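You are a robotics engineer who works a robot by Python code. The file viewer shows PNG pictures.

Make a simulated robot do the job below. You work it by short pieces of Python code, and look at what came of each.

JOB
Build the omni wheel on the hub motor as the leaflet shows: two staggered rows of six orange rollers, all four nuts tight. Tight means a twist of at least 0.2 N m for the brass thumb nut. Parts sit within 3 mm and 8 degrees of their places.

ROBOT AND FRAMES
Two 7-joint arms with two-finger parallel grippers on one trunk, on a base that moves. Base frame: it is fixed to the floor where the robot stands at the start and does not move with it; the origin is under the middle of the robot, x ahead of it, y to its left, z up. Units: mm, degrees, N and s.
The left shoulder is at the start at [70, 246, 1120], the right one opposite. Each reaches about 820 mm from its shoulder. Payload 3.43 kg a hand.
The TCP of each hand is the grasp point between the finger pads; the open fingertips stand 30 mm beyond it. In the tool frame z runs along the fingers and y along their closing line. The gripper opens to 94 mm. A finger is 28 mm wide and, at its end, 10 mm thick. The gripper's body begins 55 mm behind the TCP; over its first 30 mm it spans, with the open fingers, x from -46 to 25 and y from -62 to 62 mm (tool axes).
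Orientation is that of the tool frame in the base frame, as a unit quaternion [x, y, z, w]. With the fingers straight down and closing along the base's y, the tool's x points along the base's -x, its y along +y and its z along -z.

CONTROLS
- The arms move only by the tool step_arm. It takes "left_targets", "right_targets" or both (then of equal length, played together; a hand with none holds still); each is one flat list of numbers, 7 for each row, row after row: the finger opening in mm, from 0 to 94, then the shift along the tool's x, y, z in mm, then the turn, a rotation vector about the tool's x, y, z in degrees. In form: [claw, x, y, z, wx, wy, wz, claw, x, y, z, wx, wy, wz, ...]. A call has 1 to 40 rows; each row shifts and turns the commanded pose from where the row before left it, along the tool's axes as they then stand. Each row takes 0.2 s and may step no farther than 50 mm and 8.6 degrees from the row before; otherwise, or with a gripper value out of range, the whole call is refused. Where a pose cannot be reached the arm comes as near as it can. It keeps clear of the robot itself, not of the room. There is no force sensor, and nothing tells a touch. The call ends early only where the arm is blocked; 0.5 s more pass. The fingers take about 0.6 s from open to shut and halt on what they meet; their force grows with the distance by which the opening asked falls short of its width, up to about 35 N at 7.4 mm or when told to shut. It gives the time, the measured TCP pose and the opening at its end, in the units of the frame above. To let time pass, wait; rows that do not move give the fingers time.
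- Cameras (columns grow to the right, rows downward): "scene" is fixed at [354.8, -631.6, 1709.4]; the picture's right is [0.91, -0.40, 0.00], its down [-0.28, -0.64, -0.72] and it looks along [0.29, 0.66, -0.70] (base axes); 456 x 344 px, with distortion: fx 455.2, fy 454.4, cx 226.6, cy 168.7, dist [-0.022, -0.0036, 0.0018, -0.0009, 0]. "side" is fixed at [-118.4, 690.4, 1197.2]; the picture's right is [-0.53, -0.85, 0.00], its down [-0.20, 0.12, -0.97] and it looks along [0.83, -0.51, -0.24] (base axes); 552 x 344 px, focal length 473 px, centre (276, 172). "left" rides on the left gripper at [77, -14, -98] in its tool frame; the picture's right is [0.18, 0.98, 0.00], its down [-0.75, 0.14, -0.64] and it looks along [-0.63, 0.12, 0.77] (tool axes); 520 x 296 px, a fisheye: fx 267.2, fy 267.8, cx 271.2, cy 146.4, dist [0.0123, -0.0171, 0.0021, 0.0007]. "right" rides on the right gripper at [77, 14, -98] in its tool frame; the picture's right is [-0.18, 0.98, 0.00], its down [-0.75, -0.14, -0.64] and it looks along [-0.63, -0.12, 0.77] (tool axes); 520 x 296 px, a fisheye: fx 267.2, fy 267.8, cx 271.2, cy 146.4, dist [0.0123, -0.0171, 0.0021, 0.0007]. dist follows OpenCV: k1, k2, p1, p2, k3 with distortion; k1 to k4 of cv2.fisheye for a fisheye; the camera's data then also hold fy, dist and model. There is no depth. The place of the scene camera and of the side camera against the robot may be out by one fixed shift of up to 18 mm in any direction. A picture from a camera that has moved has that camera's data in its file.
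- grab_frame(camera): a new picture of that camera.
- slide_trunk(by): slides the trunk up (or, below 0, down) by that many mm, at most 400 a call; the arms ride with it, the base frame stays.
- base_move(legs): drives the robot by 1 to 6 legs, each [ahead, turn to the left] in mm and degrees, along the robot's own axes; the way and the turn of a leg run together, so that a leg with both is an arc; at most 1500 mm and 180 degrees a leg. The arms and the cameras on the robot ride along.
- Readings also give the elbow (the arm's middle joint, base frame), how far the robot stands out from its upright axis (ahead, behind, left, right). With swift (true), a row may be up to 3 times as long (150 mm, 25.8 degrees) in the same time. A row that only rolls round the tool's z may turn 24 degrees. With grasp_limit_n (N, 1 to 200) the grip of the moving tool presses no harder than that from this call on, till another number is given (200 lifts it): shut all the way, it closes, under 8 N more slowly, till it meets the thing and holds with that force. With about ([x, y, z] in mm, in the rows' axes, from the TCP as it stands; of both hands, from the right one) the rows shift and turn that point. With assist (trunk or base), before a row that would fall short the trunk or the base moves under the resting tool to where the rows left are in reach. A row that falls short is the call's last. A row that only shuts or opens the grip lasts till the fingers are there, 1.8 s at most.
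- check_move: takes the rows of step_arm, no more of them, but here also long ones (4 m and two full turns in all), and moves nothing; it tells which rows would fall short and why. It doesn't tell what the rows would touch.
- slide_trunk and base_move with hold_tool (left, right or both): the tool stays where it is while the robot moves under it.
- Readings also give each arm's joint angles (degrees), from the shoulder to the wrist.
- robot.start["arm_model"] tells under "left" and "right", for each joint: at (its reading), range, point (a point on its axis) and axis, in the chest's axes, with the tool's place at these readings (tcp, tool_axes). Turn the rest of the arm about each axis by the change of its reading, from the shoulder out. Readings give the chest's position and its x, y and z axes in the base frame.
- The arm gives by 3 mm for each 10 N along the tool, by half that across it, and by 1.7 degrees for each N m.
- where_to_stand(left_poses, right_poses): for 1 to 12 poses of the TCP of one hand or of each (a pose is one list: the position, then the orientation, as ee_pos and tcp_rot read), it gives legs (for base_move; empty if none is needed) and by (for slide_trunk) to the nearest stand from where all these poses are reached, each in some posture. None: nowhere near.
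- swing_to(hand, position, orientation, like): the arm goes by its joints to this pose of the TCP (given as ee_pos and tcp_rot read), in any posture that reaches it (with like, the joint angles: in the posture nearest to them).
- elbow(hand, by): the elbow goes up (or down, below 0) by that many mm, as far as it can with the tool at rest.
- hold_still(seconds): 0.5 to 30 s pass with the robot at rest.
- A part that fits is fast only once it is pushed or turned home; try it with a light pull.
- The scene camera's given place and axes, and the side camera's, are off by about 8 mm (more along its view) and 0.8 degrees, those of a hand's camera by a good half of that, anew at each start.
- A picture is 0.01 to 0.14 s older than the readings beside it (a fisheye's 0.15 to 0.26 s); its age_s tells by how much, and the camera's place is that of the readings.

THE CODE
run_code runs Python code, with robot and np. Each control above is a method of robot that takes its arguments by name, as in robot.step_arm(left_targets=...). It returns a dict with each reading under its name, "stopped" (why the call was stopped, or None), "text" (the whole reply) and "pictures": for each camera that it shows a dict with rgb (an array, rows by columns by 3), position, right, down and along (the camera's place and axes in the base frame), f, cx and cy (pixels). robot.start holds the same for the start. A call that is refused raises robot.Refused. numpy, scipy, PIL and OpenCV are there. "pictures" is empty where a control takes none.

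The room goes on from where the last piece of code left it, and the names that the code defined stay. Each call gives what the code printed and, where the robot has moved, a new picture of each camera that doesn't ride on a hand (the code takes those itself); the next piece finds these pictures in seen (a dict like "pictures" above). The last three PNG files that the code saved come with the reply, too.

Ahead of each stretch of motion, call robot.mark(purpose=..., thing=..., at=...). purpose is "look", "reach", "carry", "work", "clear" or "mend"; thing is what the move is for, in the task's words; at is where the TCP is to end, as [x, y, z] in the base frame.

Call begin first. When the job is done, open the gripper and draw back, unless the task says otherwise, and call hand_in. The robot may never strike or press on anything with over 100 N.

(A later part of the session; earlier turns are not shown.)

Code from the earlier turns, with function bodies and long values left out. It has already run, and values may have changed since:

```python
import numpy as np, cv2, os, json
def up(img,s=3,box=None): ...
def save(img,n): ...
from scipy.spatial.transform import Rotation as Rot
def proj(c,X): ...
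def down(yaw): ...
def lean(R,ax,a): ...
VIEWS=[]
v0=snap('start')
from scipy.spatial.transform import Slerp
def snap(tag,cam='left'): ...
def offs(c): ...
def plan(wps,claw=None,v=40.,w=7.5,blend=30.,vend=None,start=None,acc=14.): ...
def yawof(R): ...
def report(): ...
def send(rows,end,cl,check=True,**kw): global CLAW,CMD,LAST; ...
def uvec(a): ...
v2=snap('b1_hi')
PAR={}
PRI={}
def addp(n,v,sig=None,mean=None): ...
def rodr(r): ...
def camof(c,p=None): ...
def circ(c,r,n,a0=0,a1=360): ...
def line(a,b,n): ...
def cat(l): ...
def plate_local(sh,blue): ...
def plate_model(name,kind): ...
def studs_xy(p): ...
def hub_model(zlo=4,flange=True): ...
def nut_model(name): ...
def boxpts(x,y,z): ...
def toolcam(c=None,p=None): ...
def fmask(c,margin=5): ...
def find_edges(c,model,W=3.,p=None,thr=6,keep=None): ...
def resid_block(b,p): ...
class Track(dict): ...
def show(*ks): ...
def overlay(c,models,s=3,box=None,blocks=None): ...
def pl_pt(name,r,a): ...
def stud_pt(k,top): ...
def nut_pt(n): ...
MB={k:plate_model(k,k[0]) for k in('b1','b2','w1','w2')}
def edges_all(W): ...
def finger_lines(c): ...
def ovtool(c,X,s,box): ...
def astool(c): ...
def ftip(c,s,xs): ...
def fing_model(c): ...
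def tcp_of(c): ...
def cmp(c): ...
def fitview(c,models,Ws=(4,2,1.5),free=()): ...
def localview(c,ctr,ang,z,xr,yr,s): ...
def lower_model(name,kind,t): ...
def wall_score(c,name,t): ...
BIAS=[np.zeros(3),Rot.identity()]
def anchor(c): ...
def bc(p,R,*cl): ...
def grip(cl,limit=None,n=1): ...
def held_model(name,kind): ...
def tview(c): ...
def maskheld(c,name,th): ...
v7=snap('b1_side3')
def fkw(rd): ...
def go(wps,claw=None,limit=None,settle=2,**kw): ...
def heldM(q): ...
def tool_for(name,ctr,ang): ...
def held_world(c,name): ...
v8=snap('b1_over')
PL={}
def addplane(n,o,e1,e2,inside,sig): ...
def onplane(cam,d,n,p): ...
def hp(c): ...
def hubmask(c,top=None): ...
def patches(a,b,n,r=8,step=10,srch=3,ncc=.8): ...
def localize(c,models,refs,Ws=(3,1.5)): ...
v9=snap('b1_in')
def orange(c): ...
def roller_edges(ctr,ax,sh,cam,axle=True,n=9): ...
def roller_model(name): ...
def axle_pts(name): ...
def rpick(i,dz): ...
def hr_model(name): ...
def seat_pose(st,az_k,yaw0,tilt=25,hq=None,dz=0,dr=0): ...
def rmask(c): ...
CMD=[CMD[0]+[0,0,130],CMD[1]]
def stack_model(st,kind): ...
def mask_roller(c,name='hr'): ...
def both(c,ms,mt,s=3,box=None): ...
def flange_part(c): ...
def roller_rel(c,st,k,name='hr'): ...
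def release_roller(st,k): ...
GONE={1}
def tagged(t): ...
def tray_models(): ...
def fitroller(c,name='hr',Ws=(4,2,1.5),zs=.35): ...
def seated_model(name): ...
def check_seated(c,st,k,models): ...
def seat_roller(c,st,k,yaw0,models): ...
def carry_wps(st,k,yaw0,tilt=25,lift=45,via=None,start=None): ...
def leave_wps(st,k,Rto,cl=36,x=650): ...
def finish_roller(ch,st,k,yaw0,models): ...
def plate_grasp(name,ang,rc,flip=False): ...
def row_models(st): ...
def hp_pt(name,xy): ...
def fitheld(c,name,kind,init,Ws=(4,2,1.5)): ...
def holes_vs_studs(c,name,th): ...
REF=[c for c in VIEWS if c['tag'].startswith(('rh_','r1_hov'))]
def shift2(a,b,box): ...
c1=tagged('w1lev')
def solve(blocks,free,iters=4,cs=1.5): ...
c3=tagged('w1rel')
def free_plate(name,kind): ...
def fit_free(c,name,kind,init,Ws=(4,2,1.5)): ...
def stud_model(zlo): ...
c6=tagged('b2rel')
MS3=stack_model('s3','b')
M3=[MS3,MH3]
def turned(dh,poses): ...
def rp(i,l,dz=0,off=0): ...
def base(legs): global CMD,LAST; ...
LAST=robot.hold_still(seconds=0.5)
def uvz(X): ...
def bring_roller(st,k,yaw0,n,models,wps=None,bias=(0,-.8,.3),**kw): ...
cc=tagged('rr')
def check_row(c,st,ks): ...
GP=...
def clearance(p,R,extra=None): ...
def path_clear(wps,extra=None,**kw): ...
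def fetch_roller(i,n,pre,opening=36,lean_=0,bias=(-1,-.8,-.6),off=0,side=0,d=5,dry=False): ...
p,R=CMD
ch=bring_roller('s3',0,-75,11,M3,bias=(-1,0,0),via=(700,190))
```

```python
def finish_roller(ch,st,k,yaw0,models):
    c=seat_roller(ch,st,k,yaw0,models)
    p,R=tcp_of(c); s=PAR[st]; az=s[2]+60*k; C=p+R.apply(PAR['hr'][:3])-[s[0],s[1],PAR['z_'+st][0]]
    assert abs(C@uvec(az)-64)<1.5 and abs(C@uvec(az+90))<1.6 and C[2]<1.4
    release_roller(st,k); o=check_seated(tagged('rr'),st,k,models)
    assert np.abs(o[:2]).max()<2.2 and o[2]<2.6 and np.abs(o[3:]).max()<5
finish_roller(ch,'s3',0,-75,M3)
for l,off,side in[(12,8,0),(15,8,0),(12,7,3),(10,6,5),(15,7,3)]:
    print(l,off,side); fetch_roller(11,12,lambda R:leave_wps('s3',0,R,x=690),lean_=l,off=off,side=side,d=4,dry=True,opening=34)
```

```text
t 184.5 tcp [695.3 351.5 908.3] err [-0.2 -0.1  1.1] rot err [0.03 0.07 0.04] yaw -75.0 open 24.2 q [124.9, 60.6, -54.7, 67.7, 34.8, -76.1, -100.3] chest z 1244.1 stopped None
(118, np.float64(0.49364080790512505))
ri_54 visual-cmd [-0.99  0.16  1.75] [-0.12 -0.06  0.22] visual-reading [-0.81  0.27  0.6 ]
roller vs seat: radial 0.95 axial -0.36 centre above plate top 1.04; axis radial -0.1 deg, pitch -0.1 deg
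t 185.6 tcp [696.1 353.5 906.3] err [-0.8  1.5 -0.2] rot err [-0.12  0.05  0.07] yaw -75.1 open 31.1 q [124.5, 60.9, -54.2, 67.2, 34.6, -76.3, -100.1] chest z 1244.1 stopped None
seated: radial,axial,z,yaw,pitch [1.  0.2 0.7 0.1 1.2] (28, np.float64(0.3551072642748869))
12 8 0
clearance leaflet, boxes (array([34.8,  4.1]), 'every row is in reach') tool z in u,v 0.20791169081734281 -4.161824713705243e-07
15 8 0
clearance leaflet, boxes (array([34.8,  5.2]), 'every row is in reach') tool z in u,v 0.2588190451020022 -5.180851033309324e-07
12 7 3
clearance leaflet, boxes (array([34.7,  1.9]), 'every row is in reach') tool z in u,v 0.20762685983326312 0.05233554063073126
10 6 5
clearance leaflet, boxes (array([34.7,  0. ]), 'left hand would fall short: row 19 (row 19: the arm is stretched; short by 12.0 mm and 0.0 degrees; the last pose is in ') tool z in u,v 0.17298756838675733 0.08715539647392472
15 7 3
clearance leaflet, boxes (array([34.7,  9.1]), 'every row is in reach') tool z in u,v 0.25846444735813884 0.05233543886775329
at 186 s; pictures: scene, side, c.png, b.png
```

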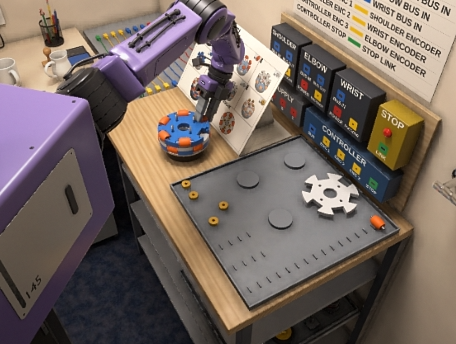

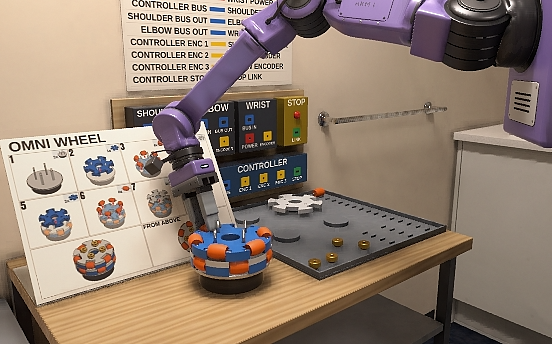

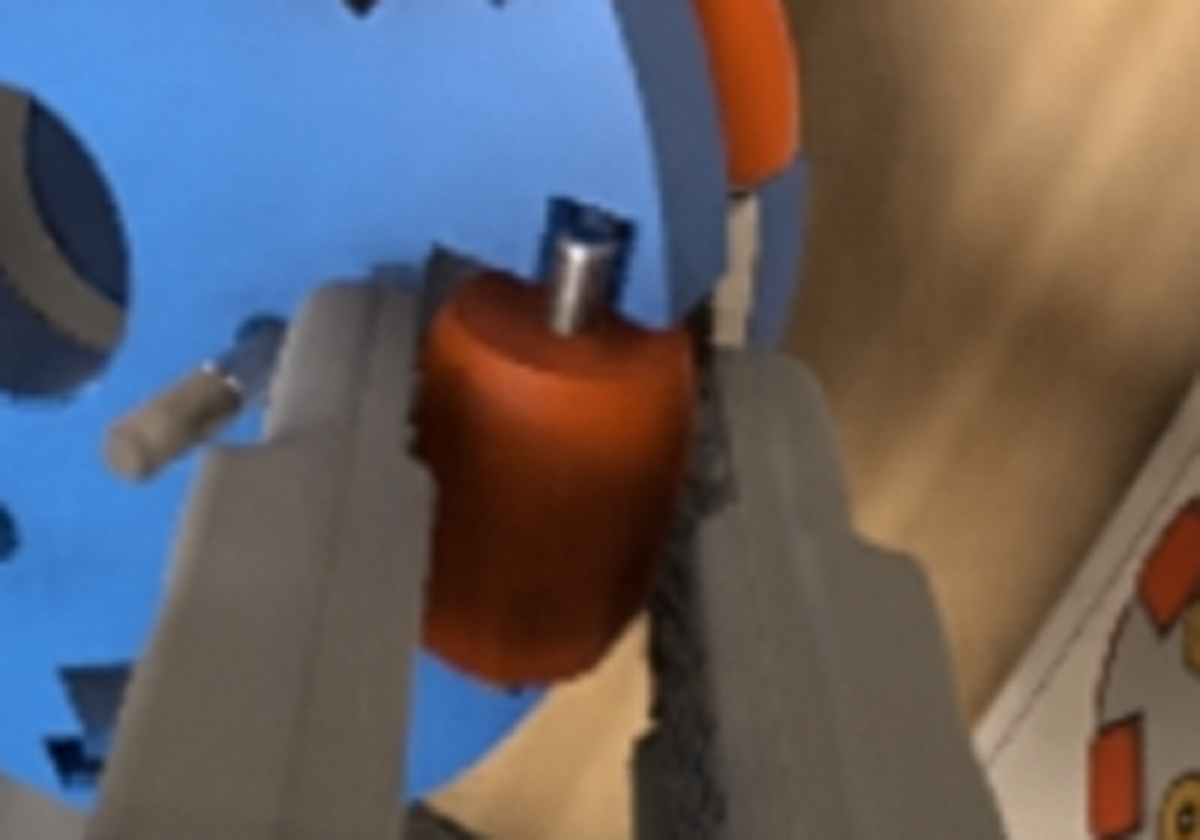

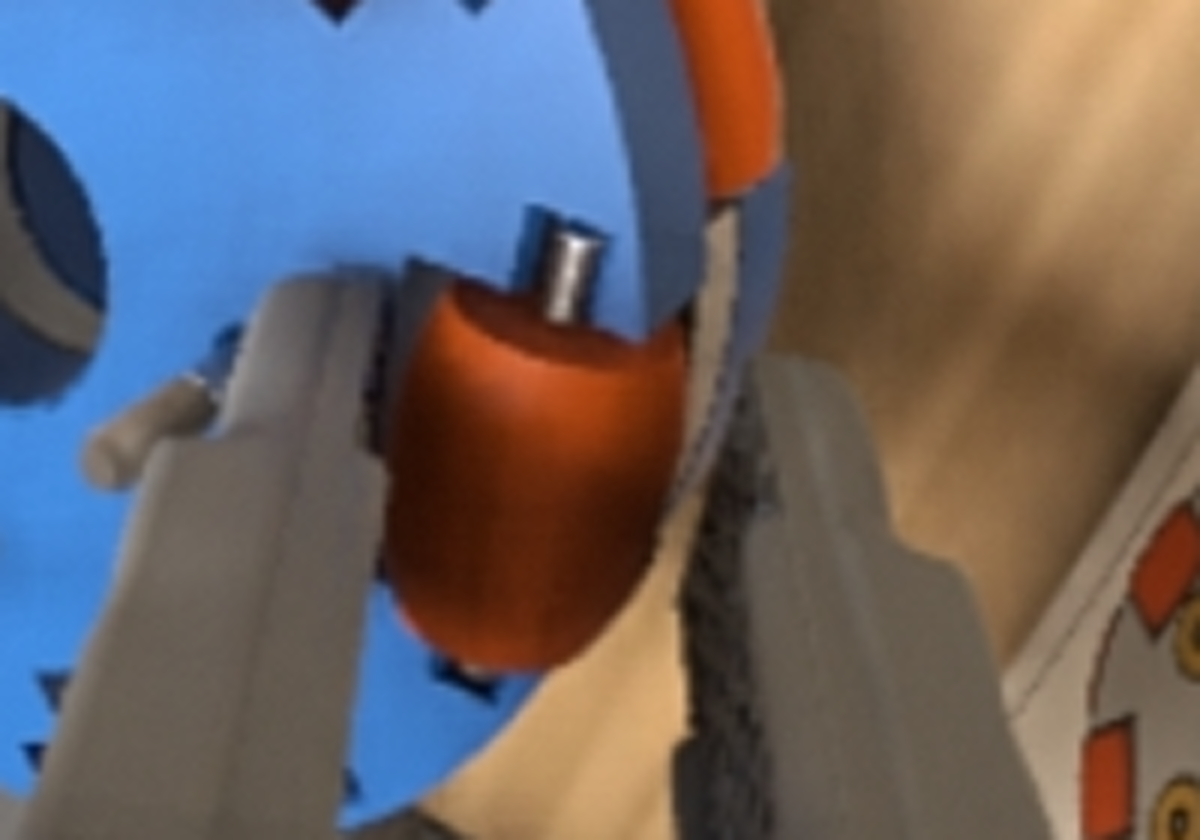

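```python
def pre11(Rp):
    w=leave_wps('s3',0,Rp,x=690); return w+[([850,-150,925],Rp,34)]
for l,off,side in[(12,8,0),(12,7,3),(13,7,3),(13,7,4),(12,8,4),(15,7,3)]:
    print(l,off,side,end=' '); fetch_roller(11,12,pre11,lean_=l,off=off,side=side,d=4,dry=True,opening=34)
```

```text
12 8 0 clearance leaflet, boxes (array([34.7,  6.9]), 'every row is in reach') tool z in u,v 0.20791169081734281 -4.161824713705243e-07
12 7 3 clearance leaflet, boxes (array([34.7, 10.2]), 'every row is in reach') tool z in u,v 0.20762685983326312 0.05233554063073126
13 7 3 clearance leaflet, boxes (array([34.7, 10.2]), 'every row is in reach') tool z in u,v 0.224642871503818 0.052335506569319144
13 7 4 clearance leaflet, boxes (array([34.7, 11.7]), 'every row is in reach') tool z in u,v 0.22440322451446001 0.06975602455024342
12 8 4 clearance leaflet, boxes (array([34.7, 12.7]), 'every row is in reach') tool z in u,v 0.20740536802154252 0.0697560585753138
15 7 3 clearance leaflet, boxes (array([34.7, 10.2]), 'every row is in reach') tool z in u,v 0.25846444735813884 0.05233543886775329
at 186 s; pictures: scene, side
```

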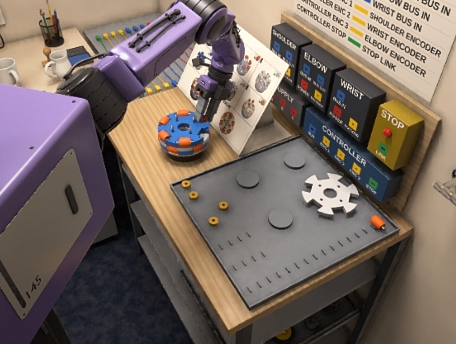

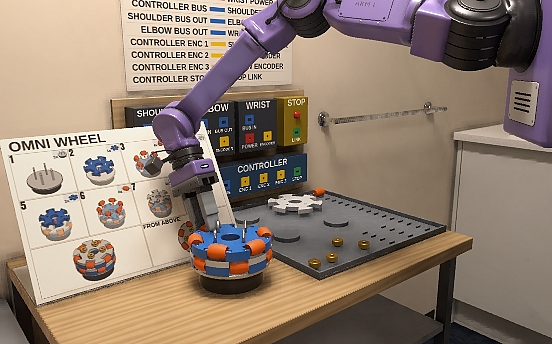

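```python
c=fetch_roller(11,12,pre11,lean_=13,off=7,side=3,d=4,opening=35,bias=(-.4,-1.2,-.8))
```

```text
clearance leaflet, boxes (array([34.7,  9.8]), 'every row is in reach') tool z in u,v 0.224642871503818 0.052335506569319144
t 190.4 tcp [ 971.4 -140.9  843. ] err [ 0.1 -1.4 -1.5] rot err [0.01 0.2  0.18] yaw -82.8 open 34.1 q [79.8, 12.8, -32.2, 23.8, 46.5, -58.4, -51.4] chest z 1244.5 stopped None
(30, np.float64(0.32059029655371385))
rp_56 visual-cmd [-0.86 -2.2  -2.62] [-0.02  0.38  0.1 ] visual-reading [-0.95 -0.81 -1.17]
roller in tool frame [ 8.    1.15 24.41]
t 191.1 tcp [ 971.  -140.5  842.7] err [-0.3 -1.  -1.8] rot err [0.1  0.29 0.03] yaw -83.0 open 24.0 q [79.6, 12.8, -32.2, 23.5, 46.5, -58.7, -51.3] chest z 1244.5 stopped None
at 191 s; pictures: scene, side, d.png
```

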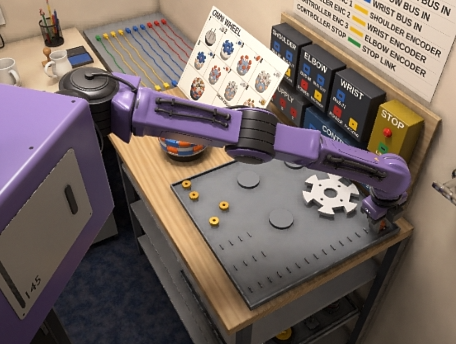

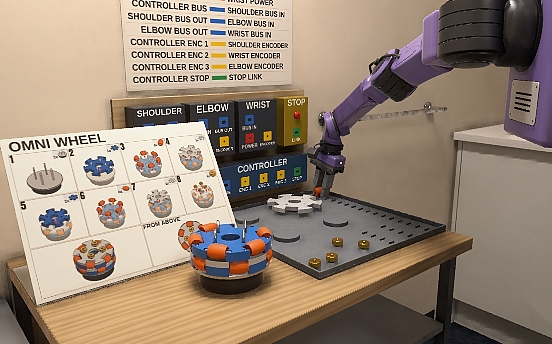

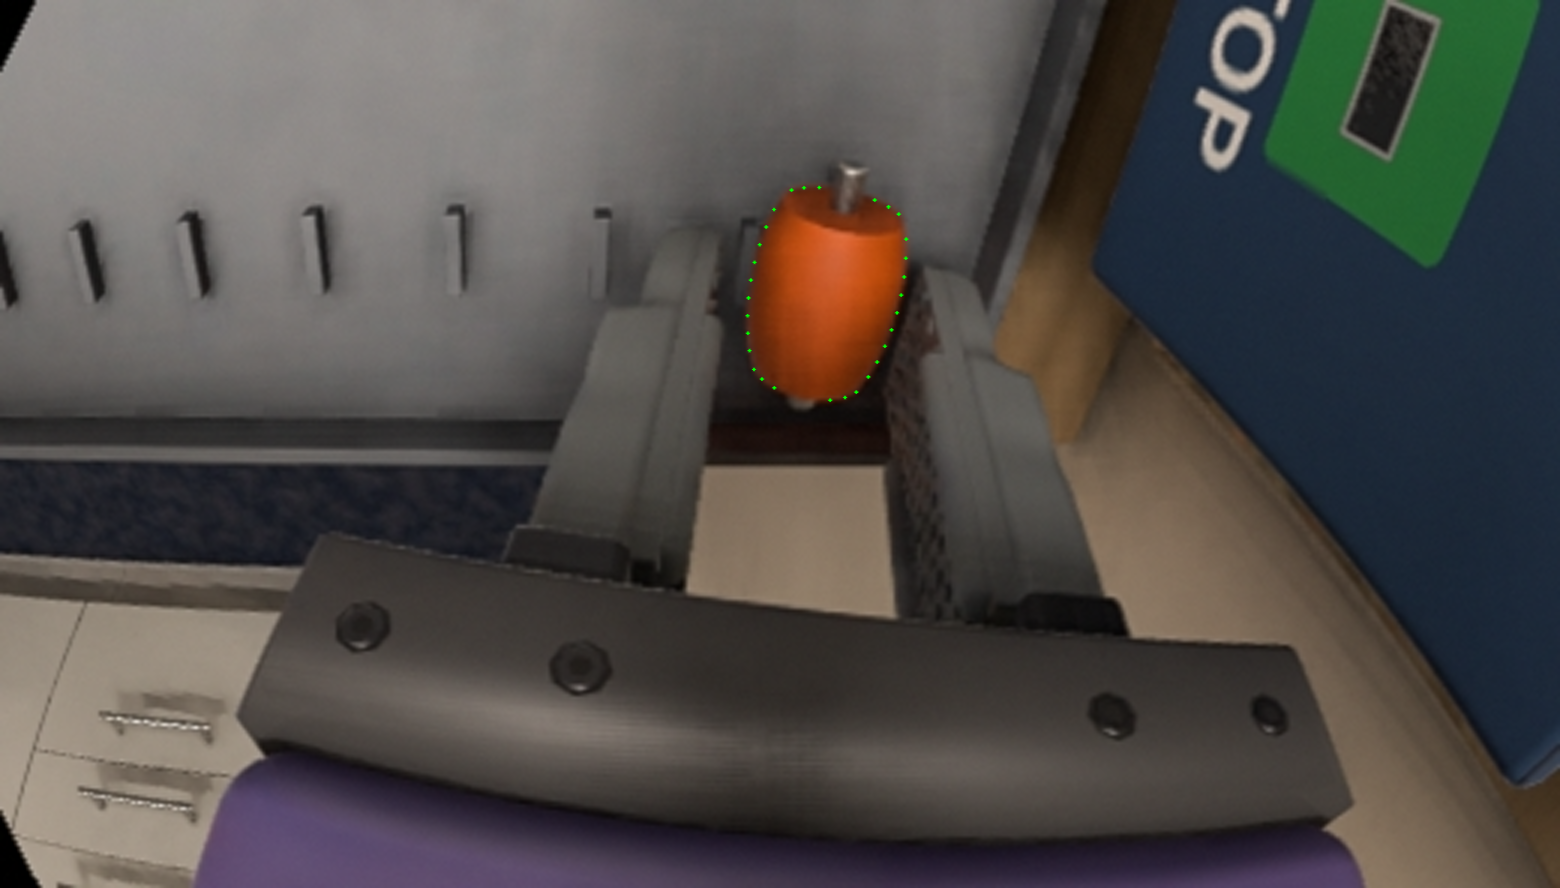

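```python
def fitroller(c,name='hr',Ws=(4,2,1.5),zs=.35,pitch=0):
    q=PAR[name].copy(); addp(name,[q[0],0,q[2],pitch,0],[1.5,.2,zs,1.,1.5]); t=astool(c); t['mask']=rmask(c)
    for W in Ws:
        B=find_edges(t,hr_model(name),W,thr=4); s=solve([B],[name],3)
    print('roller in hand',s,PAR[name].round(2)); return B
PAR['hr']=np.array([8,0,24.4,0,0.])
BIAS[0]=np.array([-.6,-.5,0]); BIAS[1]=Rot.identity()
p,R=CMD; ph,Rh=seat_pose('s3',5,-135,24,dz=16,dr=4); u=uvec(PAR['s3'][2]+300); Rm=Slerp([0,1],Rot.concatenate([R,Rh]))
wps=[(p-R.apply([0,0,45]),R),([860,-150,925],R),([740,100,945],Rm(.55)),(ph+u*10+[0,0,28],Rh),bc(ph,Rh)]
cl=path_clear(wps,v=45,vend=5,blend=20,acc=12); print(cl); assert cl[0].min()>7
robot.mark(purpose='carry',thing='roller 12',at=list(seat_pose('s3',5,-135,24)[0]))
go(wps,v=45,vend=5,blend=20,acc=12)
ch=tagged('rh'); fitroller(ch,pitch=-3,zs=.6); mask_roller(ch); B,s=fitview(ch,M3,Ws=(5,3,1.5)); print(s); cmp(ch); roller_rel(ch,'s3',5)
save(both(ch,M3,[hr_model('hr')]),'a.png')
```

```text
(array([76.7, 10.4]), 'every row is in reach')
t 195.2 tcp [668.6 275.  922.1] err [-2.2  1.9  1.2] rot err [-0.04  0.34  0.25] yaw -135.3 open 24.1 q [129.4, 34.8, -53.8, 105.6, 13.1, -34.4, -151.8] chest z 1246.7 stopped None
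roller in hand (34, np.float64(0.428957284295227)) [ 6.78  0.14 23.16 -3.31 -1.32]
(110, np.float64(0.5018101148175598))
rh_57 visual-cmd [-2.75  0.59  0.4 ] [0.02 0.24 0.47] visual-reading [-0.54 -1.33 -0.83]
roller vs seat: radial 2.23 axial -2.13 centre above plate top 14.78; axis radial -3.0 deg, pitch -2.6 deg
at 195 s; pictures: scene, side, a.png
```

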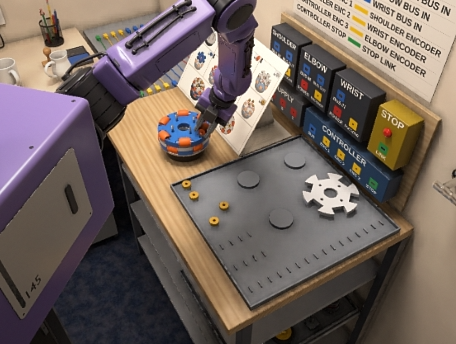

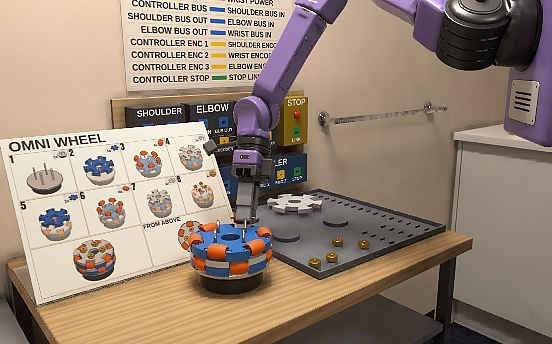

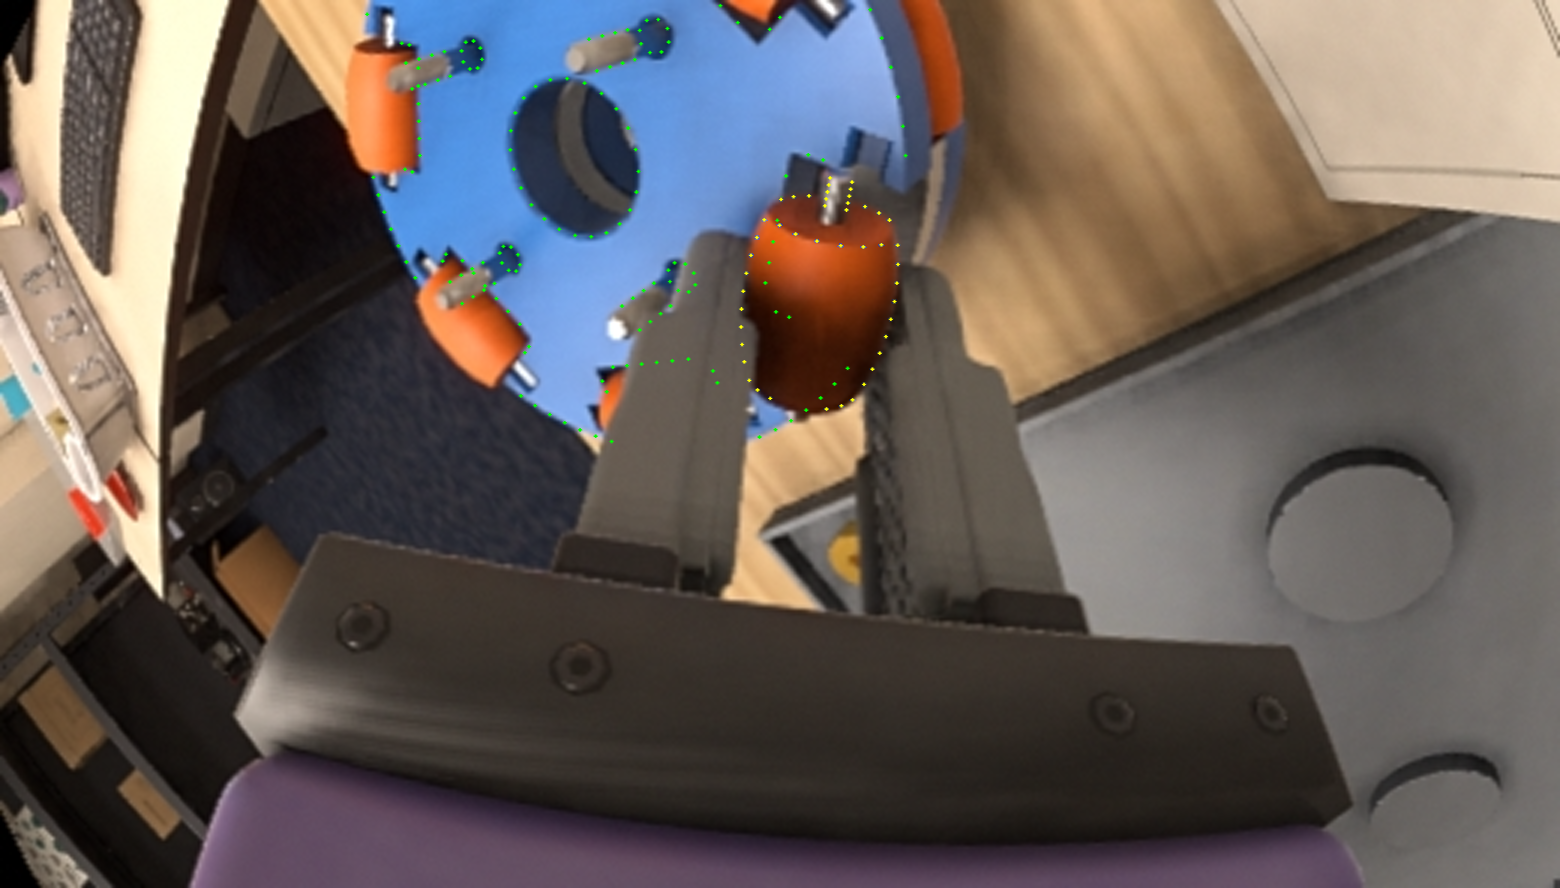

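```python
anchor(ch); hq=np.array([6.9,0,23.3,-1.5,-1.4])
go([bc(*seat_pose('s3',5,-135,25,hq,dz=8,dr=.8)),bc(*seat_pose('s3',5,-135,25,hq,dz=3.0,dr=.3))],v=4,blend=2,vend=1,settle=2)
c=tagged('ri'); mask_roller(c); B,s=fitview(c,M3,Ws=(4,2,1.5)); print(s); cmp(c); roller_rel(c,'s3',5)
save(up(c['rgb'],6,(180,20,380,160)),'c.png')
```

```text
t 196.7 tcp [669.7 276.7 909.1] err [-0.8  1.5  2.9] rot err [-0.    0.51  0.01] yaw -137.6 open 24.1 q [127.1, 35.9, -51.5, 105.0, 9.0, -31.0, -150.7] chest z 1244.8 stopped None
(111, np.float64(0.4900197594818146))
ri_58 visual-cmd [-1.57  0.36  1.04] [0.08 0.24 0.26] visual-reading [-0.77 -1.14 -1.86]
roller vs seat: radial 1.49 axial 0.60 centre above plate top 1.01; axis radial -0.5 deg, pitch -1.6 deg
at 197 s; pictures: scene, side, c.png
```

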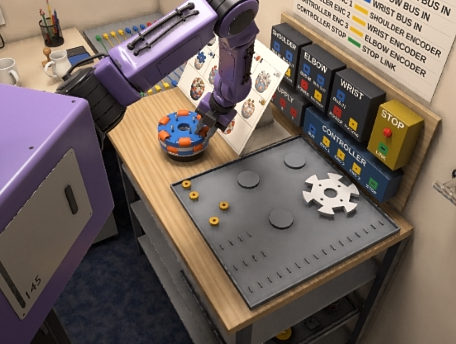

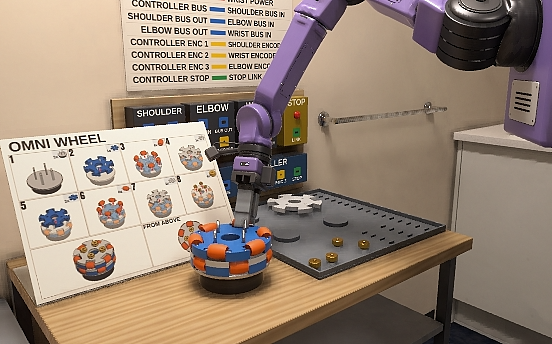

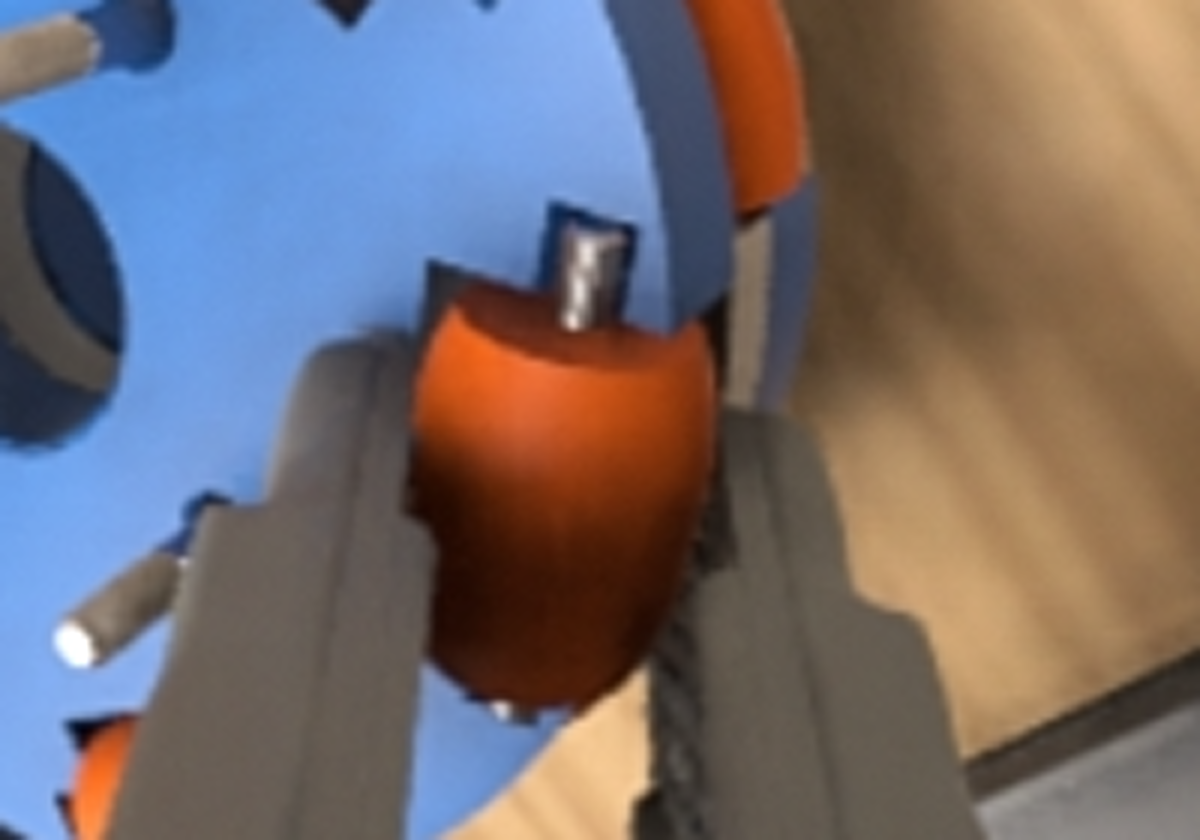

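```python
u=uvec(PAR['s3'][2]+300); p,R=CMD
go([(p-1.1*u-[0,0,.3],R)],v=2,settle=0)
release_roller('s3',5); o=check_seated(tagged('rr'),'s3',5,M3)
```

```text
t 197.1 tcp [669.7 276.6 909. ] err [-0.   0.6  3.1] rot err [0.1  0.55 0.  ] yaw -137.6 open 24.1 q [127.1, 35.9, -51.5, 105.1, 9.0, -31.0, -150.7] chest z 1244.7 stopped None
t 198.1 tcp [669.  277.3 905.9] err [-1.7  2.4  0.7] rot err [-0.02  0.24  0.08] yaw -137.4 open 31.3 q [127.0, 36.0, -51.3, 105.1, 8.9, -30.7, -150.7] chest z 1244.7 stopped None
seated: radial,axial,z,yaw,pitch [ 0.4  1.3  1.4 -0.4  1.1] (25, np.float64(0.37090973149377615))
at 198 s; pictures: scene, side, b.png
```

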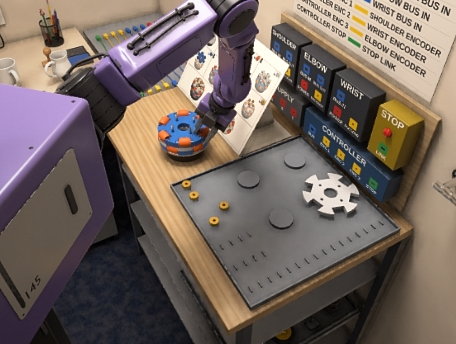

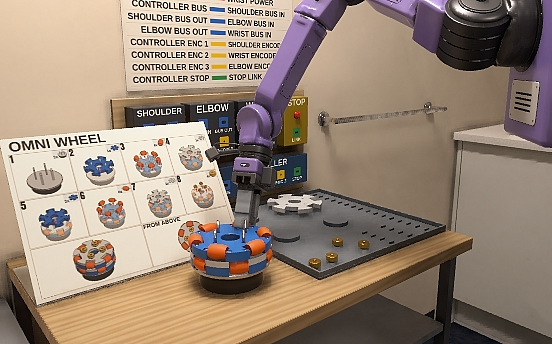

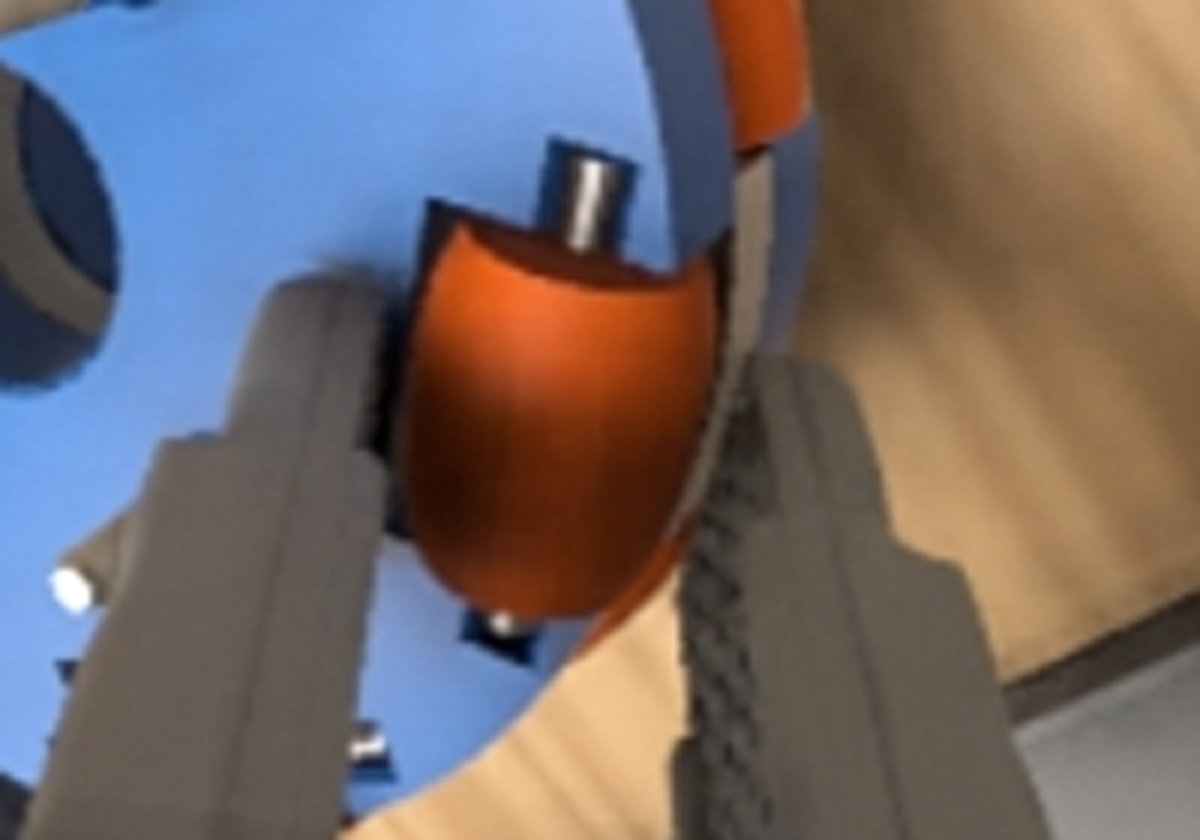

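```python
zw=PAR['z_w'][0]; g,Rg=plate_grasp('w2',90,43.3); print(g,yawof(Rg))
BIAS[0]=np.array([-1,-.8,-.5]); BIAS[1]=Rot.identity()
p,R=CMD; back=p-R.apply([0,0,28])
wps=[(back,R,31),([730,170,950],down(-85),45),([800,80,940],down(-25),65),bc(g+[0,0,zw+80],Rg,76),bc(g+[0,0,zw+42],Rg,76)]
cl=path_clear(wps,v=45,vend=4,blend=20,acc=12); print(cl); assert cl[0].min()>10
robot.mark(purpose='reach',thing='second white plate',at=[g[0],g[1],zw+20.5])
go(wps,v=45,vend=4,blend=20,acc=12)
cw=tagged('w2pre'); B,s=fitview(cw,[MB['w2']],Ws=(4,2,1.5)); print(s); cmp(cw)
save(overlay(cw,[MB['w2']]),'a.png')
s_=dict(robot.grab_frame(camera='scene')['pictures']['scene'],tag='s'); d_=dict(robot.grab_frame(camera='side')['pictures']['side'],tag='d')
RW3=row_models('s3')
save(np.hstack([overlay(s_,RW3,12,(152,104,218,164)),overlay(d_,RW3,9,(183,213,281,293))]),'b.png')
```

```text
[898.61230259  35.77127697   0.        ] 18.91384814596762
(array([71.7, 21.7]), 'every row is in reach')
t 203.9 tcp [898.5  36.8 870.9] err [-1.1  0.2  1.5] rot err [-0.4   0.28 -0.03] yaw 18.9 open 75.8 q [99.0, 18.3, -39.6, 65.8, 67.4, -57.1, 7.6] chest z 1248.2 stopped None
(118, np.float64(0.41193760506226257))
w2pre_60 visual-cmd [-3.14  0.02  1.06] [-0.3   0.23 -0.16] visual-reading [-2.03 -0.21 -0.47]
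at 204 s; pictures: scene, side, a.png, b.png
```

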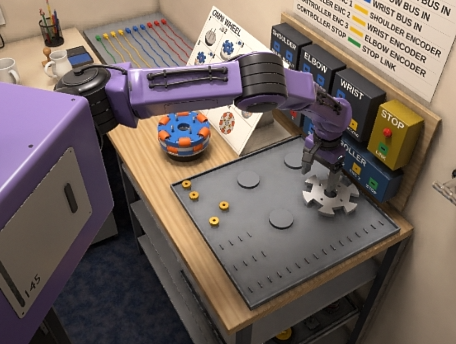

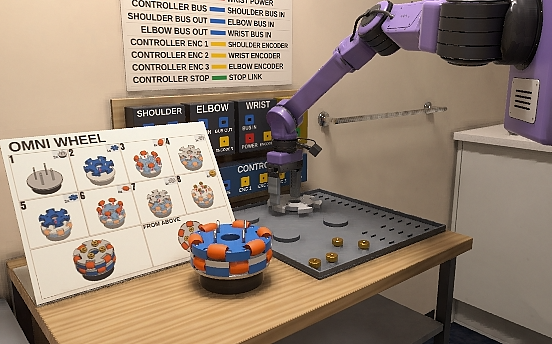

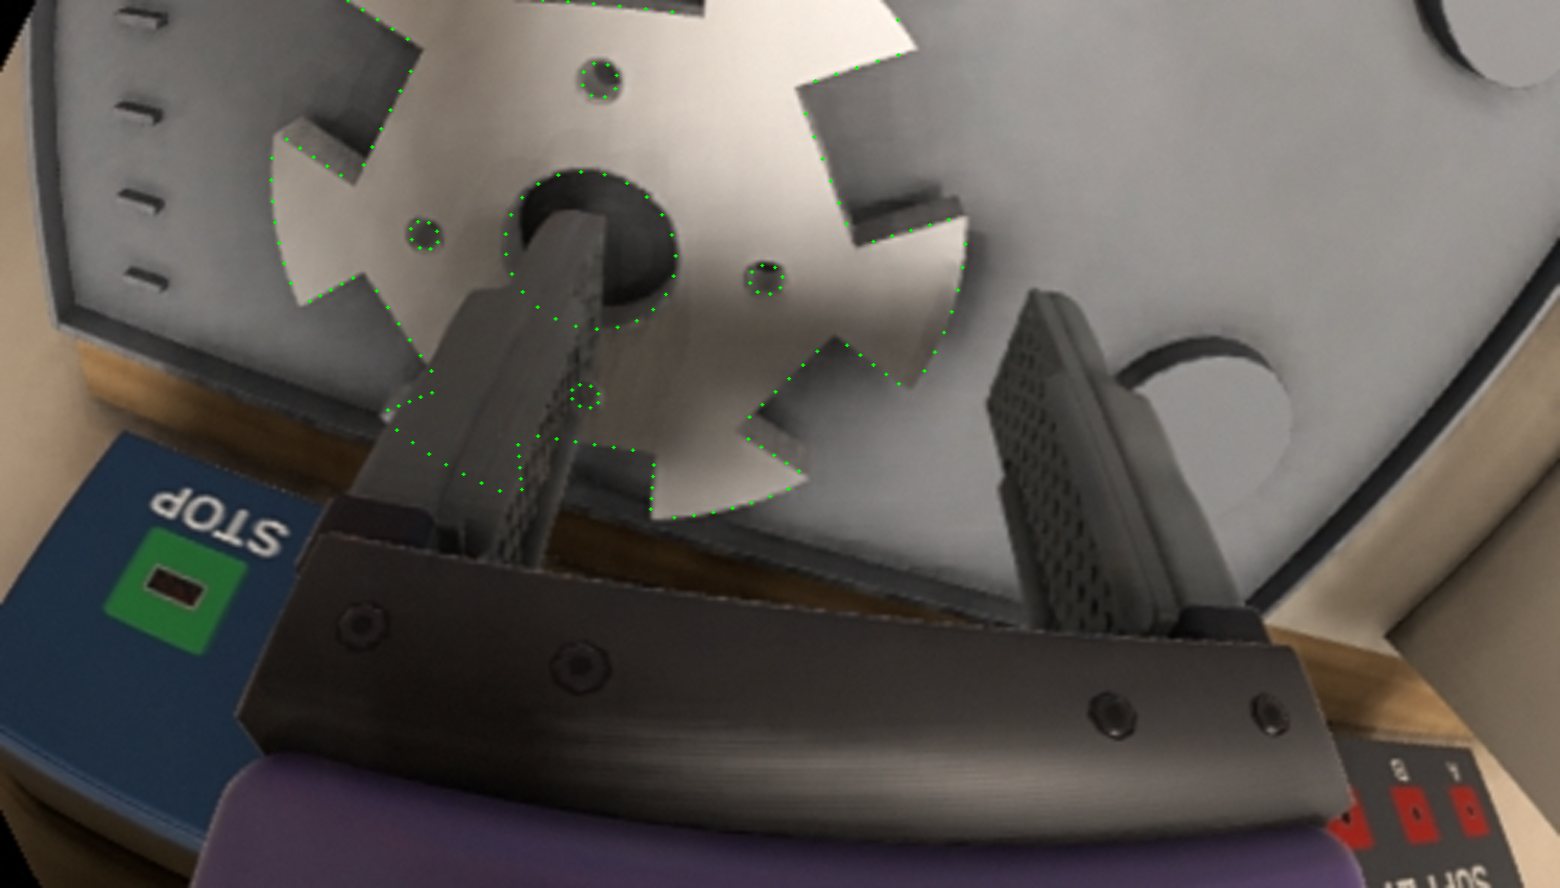

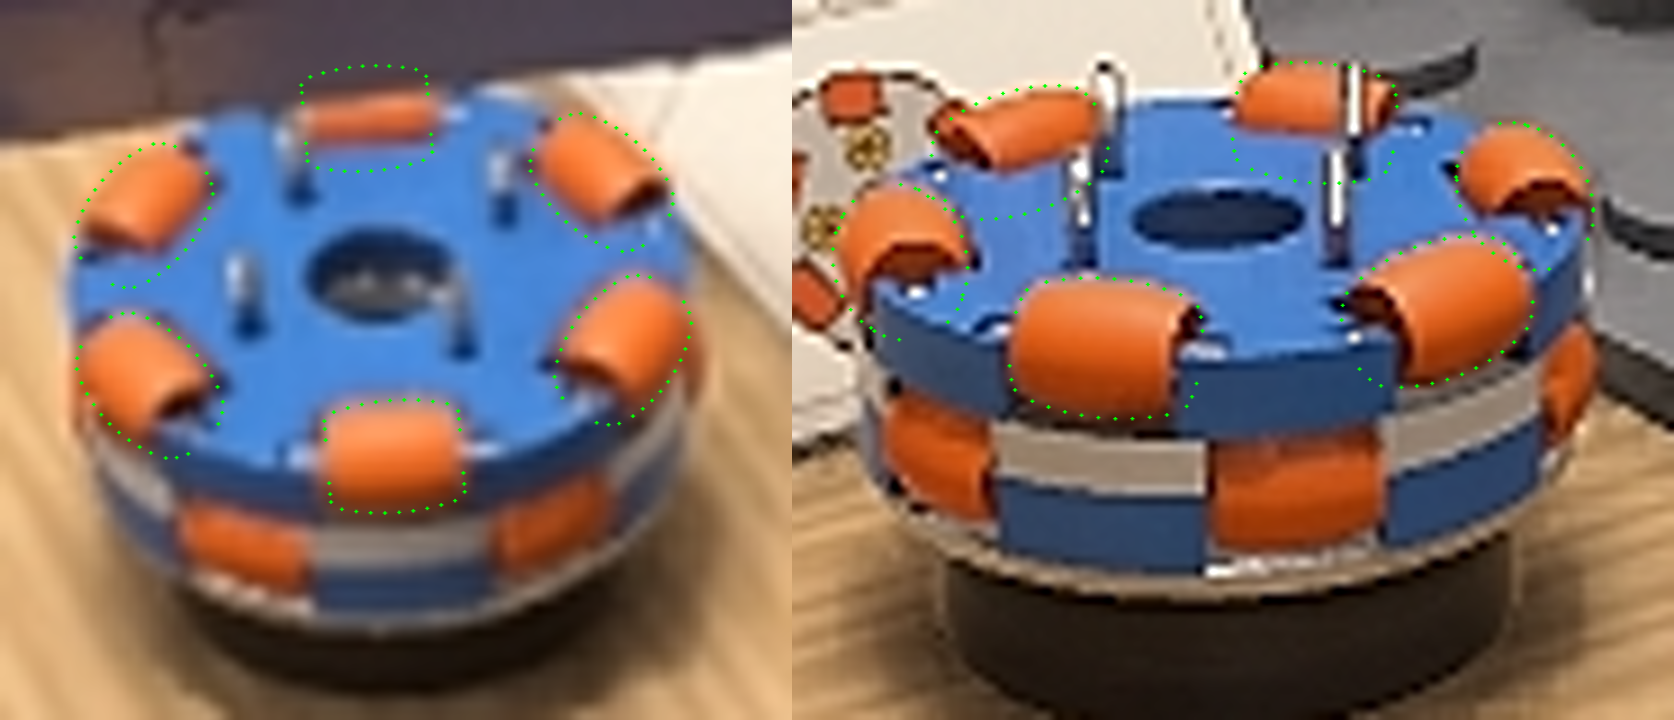

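```python
anchor(cw)
go([bc(g+[0,0,zw+34],Rg),bc(g+[0,0,zw+20.4],Rg)],v=8,blend=3,vend=2,settle=0)
grip(45); GONE.add('w2')
cg=tagged('w2grip'); fitheld(cg,'h_w2','w',[0,-43.5,20.6,0,0,0.]); assert 59<LAST['left_opening']<64
# where the hub stands now: last roller pictures against table and leaflet
LV=[v for v in VIEWS if v['tag'] in('rh_57','rr_59','rh_53','rr_55','rh_48')]
REFS=[v0,v7,v8,c1,c3,c6]+REF
PRI['s3']=(PAR['s3'].copy(),np.array([3,3,3.])); PRI['hubn']=(PAR['hubn'].copy(),np.array([3,3,3,.01]))
for rep in range(2):
    BB=[]
    for c in LV:
        c['top']=58; BB+=[find_edges(c,m,1.5) for m in M3]+[x for r_ in REFS for n in('table','leaf') for x in patches(c,r_,n,step=14,srch=4 if rep==0 else 2)]
    print(solve(BB,['s3','hubn']+['v_'+c['tag'] for c in LV],3),sum(len(b['ua']) for b in BB if 'ua' in b)); show('s3','hubn')
```

```text
t 205.1 tcp [899.9  37.6 846.3] err [-1.9  1.8  0.1] rot err [-0.07  0.27 -0.32] yaw 18.8 open 75.8 q [94.9, 19.2, -37.9, 61.9, 67.2, -55.8, 8.6] chest z 1248.2 stopped None
t 205.8 tcp [900.   37.6 846.1] err [-1.8  1.8 -0.1] rot err [-0.21  0.37  0.27] yaw 19.3 open 62.2 q [94.9, 19.3, -37.9, 61.8, 67.2, -55.8, 9.1] chest z 1248.2 stopped None
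held (112, np.float64(0.32270269013924086))
h_w2 [  0.15 -42.89  19.46   0.37  -0.19   0.59] +- [0.06 0.04 0.1  0.09 0.11 0.05]
(575, np.float64(0.5629732747808873)) 635
s3 [621.36 334.24  14.14] +- [0.06 0.09 0.06]
hubn [621.31 333.85  14.19 841.  ] +- [0.08 0.1  0.06 0.01]
(577, np.float64(0.5771208478884491)) 607
s3 [621.34 334.29  14.04] +- [0.06 0.09 0.06]
hubn [621.38 333.9   14.18 841.  ] +- [0.08 0.1  0.06 0.01]
at 206 s; pictures: scene, side
```

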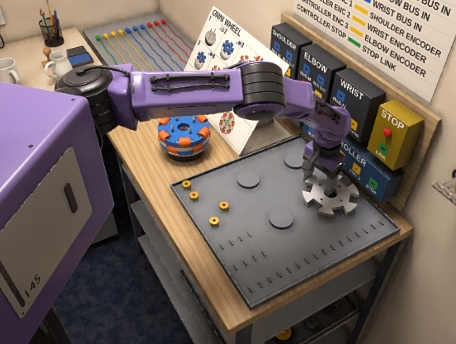

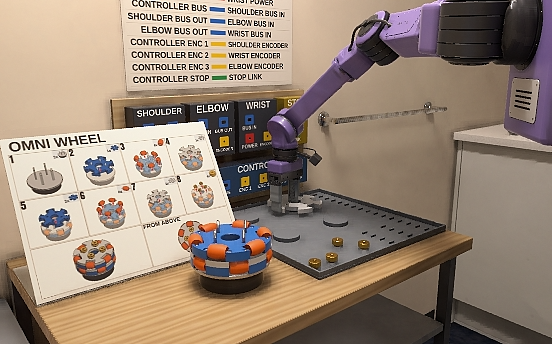

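```python
PAR['hub'][:3]=PAR['hubn'][:3]; h=PAR['hub']; top=908.7
q=PAR['h_w2']; EX=circ([0,0,0],75,24)[0]@heldM(q).T+q[:3]
pt,Rt=tool_for('h_w2',[h[0],h[1],top+11+9],h[2]); print(pt,yawof(Rt))
BIAS[0]=np.array([-1.8,0,0.]); BIAS[1]=Rot.identity()
p,R=CMD
wps=[(p+[0,0,9],R),(p-40*uvec(7)+[0,0,14],R),([760,100,925],down(17)),bc(pt-175*uvec(104.4),Rt)]
cl=path_clear(wps,EX,v=35,vend=5,blend=8,acc=6); print(cl); assert cl[0].min()>10
robot.mark(purpose='carry',thing='second white plate',at=[pt[0],pt[1],885.3+11+19.5])
go(wps,v=35,vend=5,blend=8,acc=6)
cs_=tagged('w2side'); fitheld(cs_,'h_w2','w',PAR['h_w2']); maskheld(cs_,'h_w2',11); cs_['top']=58
Bo=localize(cs_,[],[v0,v7,v2,v8])
for W in(2.5,1.5):
    BB=[find_edges(cs_,m,W) for m in M3]; print(solve(BB+Bo,['s3','hubn','v_'+cs_['tag']],3))
show('s3','hubn'); cmp(cs_)
save(both(cs_,M3,[held_model('h_w2','w')]),'a.png')
```

```text
[610.69732248 375.30886758 948.43471085] 14.76122681282691
(array([84.5, 14.7]), 'every row is in reach')
t 209.3 tcp [653.8 205.8 949.6] err [-2.2 -0.   1.2] rot err [-0.13  0.09 -0.28] yaw 14.5 open 62.1 q [137.6, 25.0, -62.3, 123.8, 71.2, -35.0, -58.4] chest z 1244.8 stopped None
held (110, np.float64(0.39272100848924346))
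h_w2 [  0.01 -43.06  19.54   0.39  -0.16   0.52] +- [0.06 0.04 0.1  0.1  0.11 0.05]
loc (0, 0) 44 [0.26 0.51 0.28 0.03 0.05 0.04]
w2side_62 visual-cmd [-1.82 -0.48  1.01] [-0.06  0.16 -0.08] visual-reading [ 0.39 -0.47 -0.16]
(164, np.float64(0.5614885760500731))
(161, np.float64(0.5382399433820061))
s3 [621.12 334.29  13.82] +- [0.13 0.44 0.1 ]
hubn [621.39 333.41  14.   841.  ] +- [0.18 0.6  0.17 0.01]
w2side_62 visual-cmd [-1.97 -0.37  0.76] [-0.06  0.12 -0.09] visual-reading [ 0.25 -0.37 -0.4 ]
at 209 s; pictures: scene, side, a.png
```

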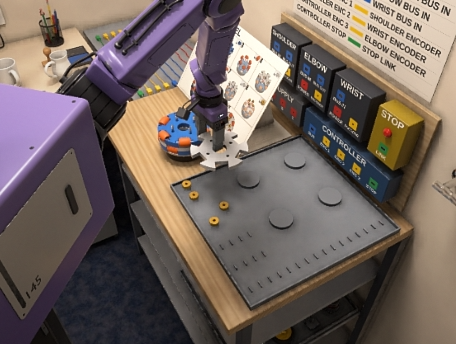

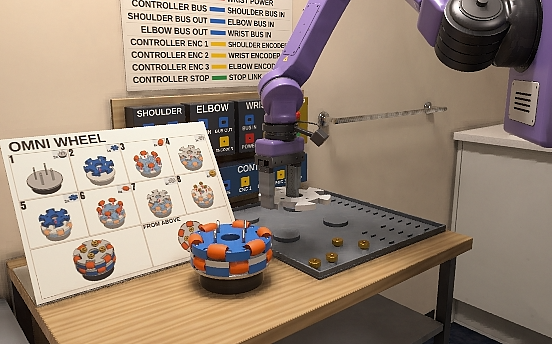

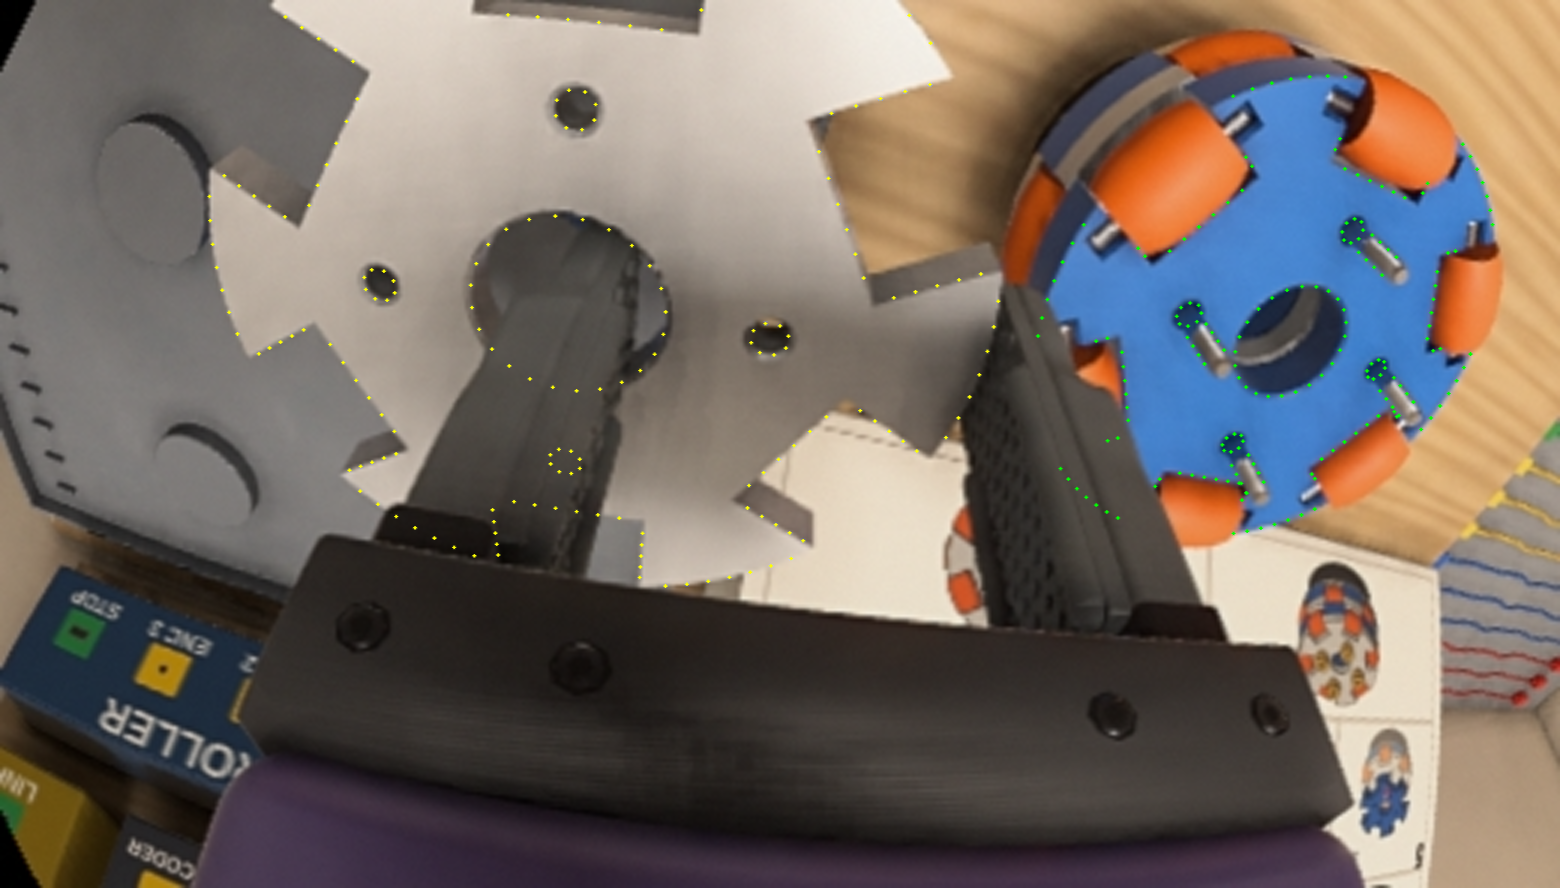

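```python
PAR['hub'][:3]=[621.35,333.75,14.1]; PAR['hubn'][:3]=PAR['hub'][:3]; PAR['s3'][:]=[621.25,334.29,13.95]; h=PAR['hub']
anchor(cs_); pt,Rt=tool_for('h_w2',[h[0],h[1],top+11+6],h[2])
go([bc(pt,Rt)],v=35,vend=5,acc=12)
co3=tagged('w2over'); fitheld(co3,'h_w2','w',PAR['h_w2']); maskheld(co3,'h_w2',11); co3['top']=58
Bo=localize(co3,[],[v8,v9,v0,cs_,v7]); print(held_world(co3,'h_w2')); holes_vs_studs(co3,'h_w2',11)
save(both(co3,[MS3]+RW3,[held_model('h_w2','w')]),'a.png')
```

```text
t 211.4 tcp [611.9 376.8 947.5] err [-0.6  1.1  2.7] rot err [-0.22  0.24 -0.23] yaw 14.5 open 62.1 q [141.1, 48.1, -83.4, 103.0, 69.1, -47.9, -67.6] chest z 1244.9 stopped None
held (111, np.float64(0.3928297021703912))
h_w2 [  0.02 -43.05  19.57   0.46  -0.15   0.52] +- [0.06 0.05 0.1  0.1  0.11 0.05]
loc (0, 0) 536 [0.23 0.27 0.22 0.05 0.06 0.02]
w2over_63 visual-cmd [-1.9   0.89  1.71] [-0.16  0.27 -0.19] visual-reading [-1.26 -0.24 -1.02]
(array([621.26726346, 334.9663764 , 926.65050919]), np.float64(13.995384189277635), array([0.0025423 , 0.00284598, 0.99999272]))
hole 0 stud 0 [-0.1   1.12  7.54]
hole 1 stud 1 [-0.05  1.19  7.58]
hole 2 stud 2 [-0.12  1.25  7.77]
hole 3 stud 3 [-0.18  1.18  7.73]
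at 211 s; pictures: scene, side, a.png
```

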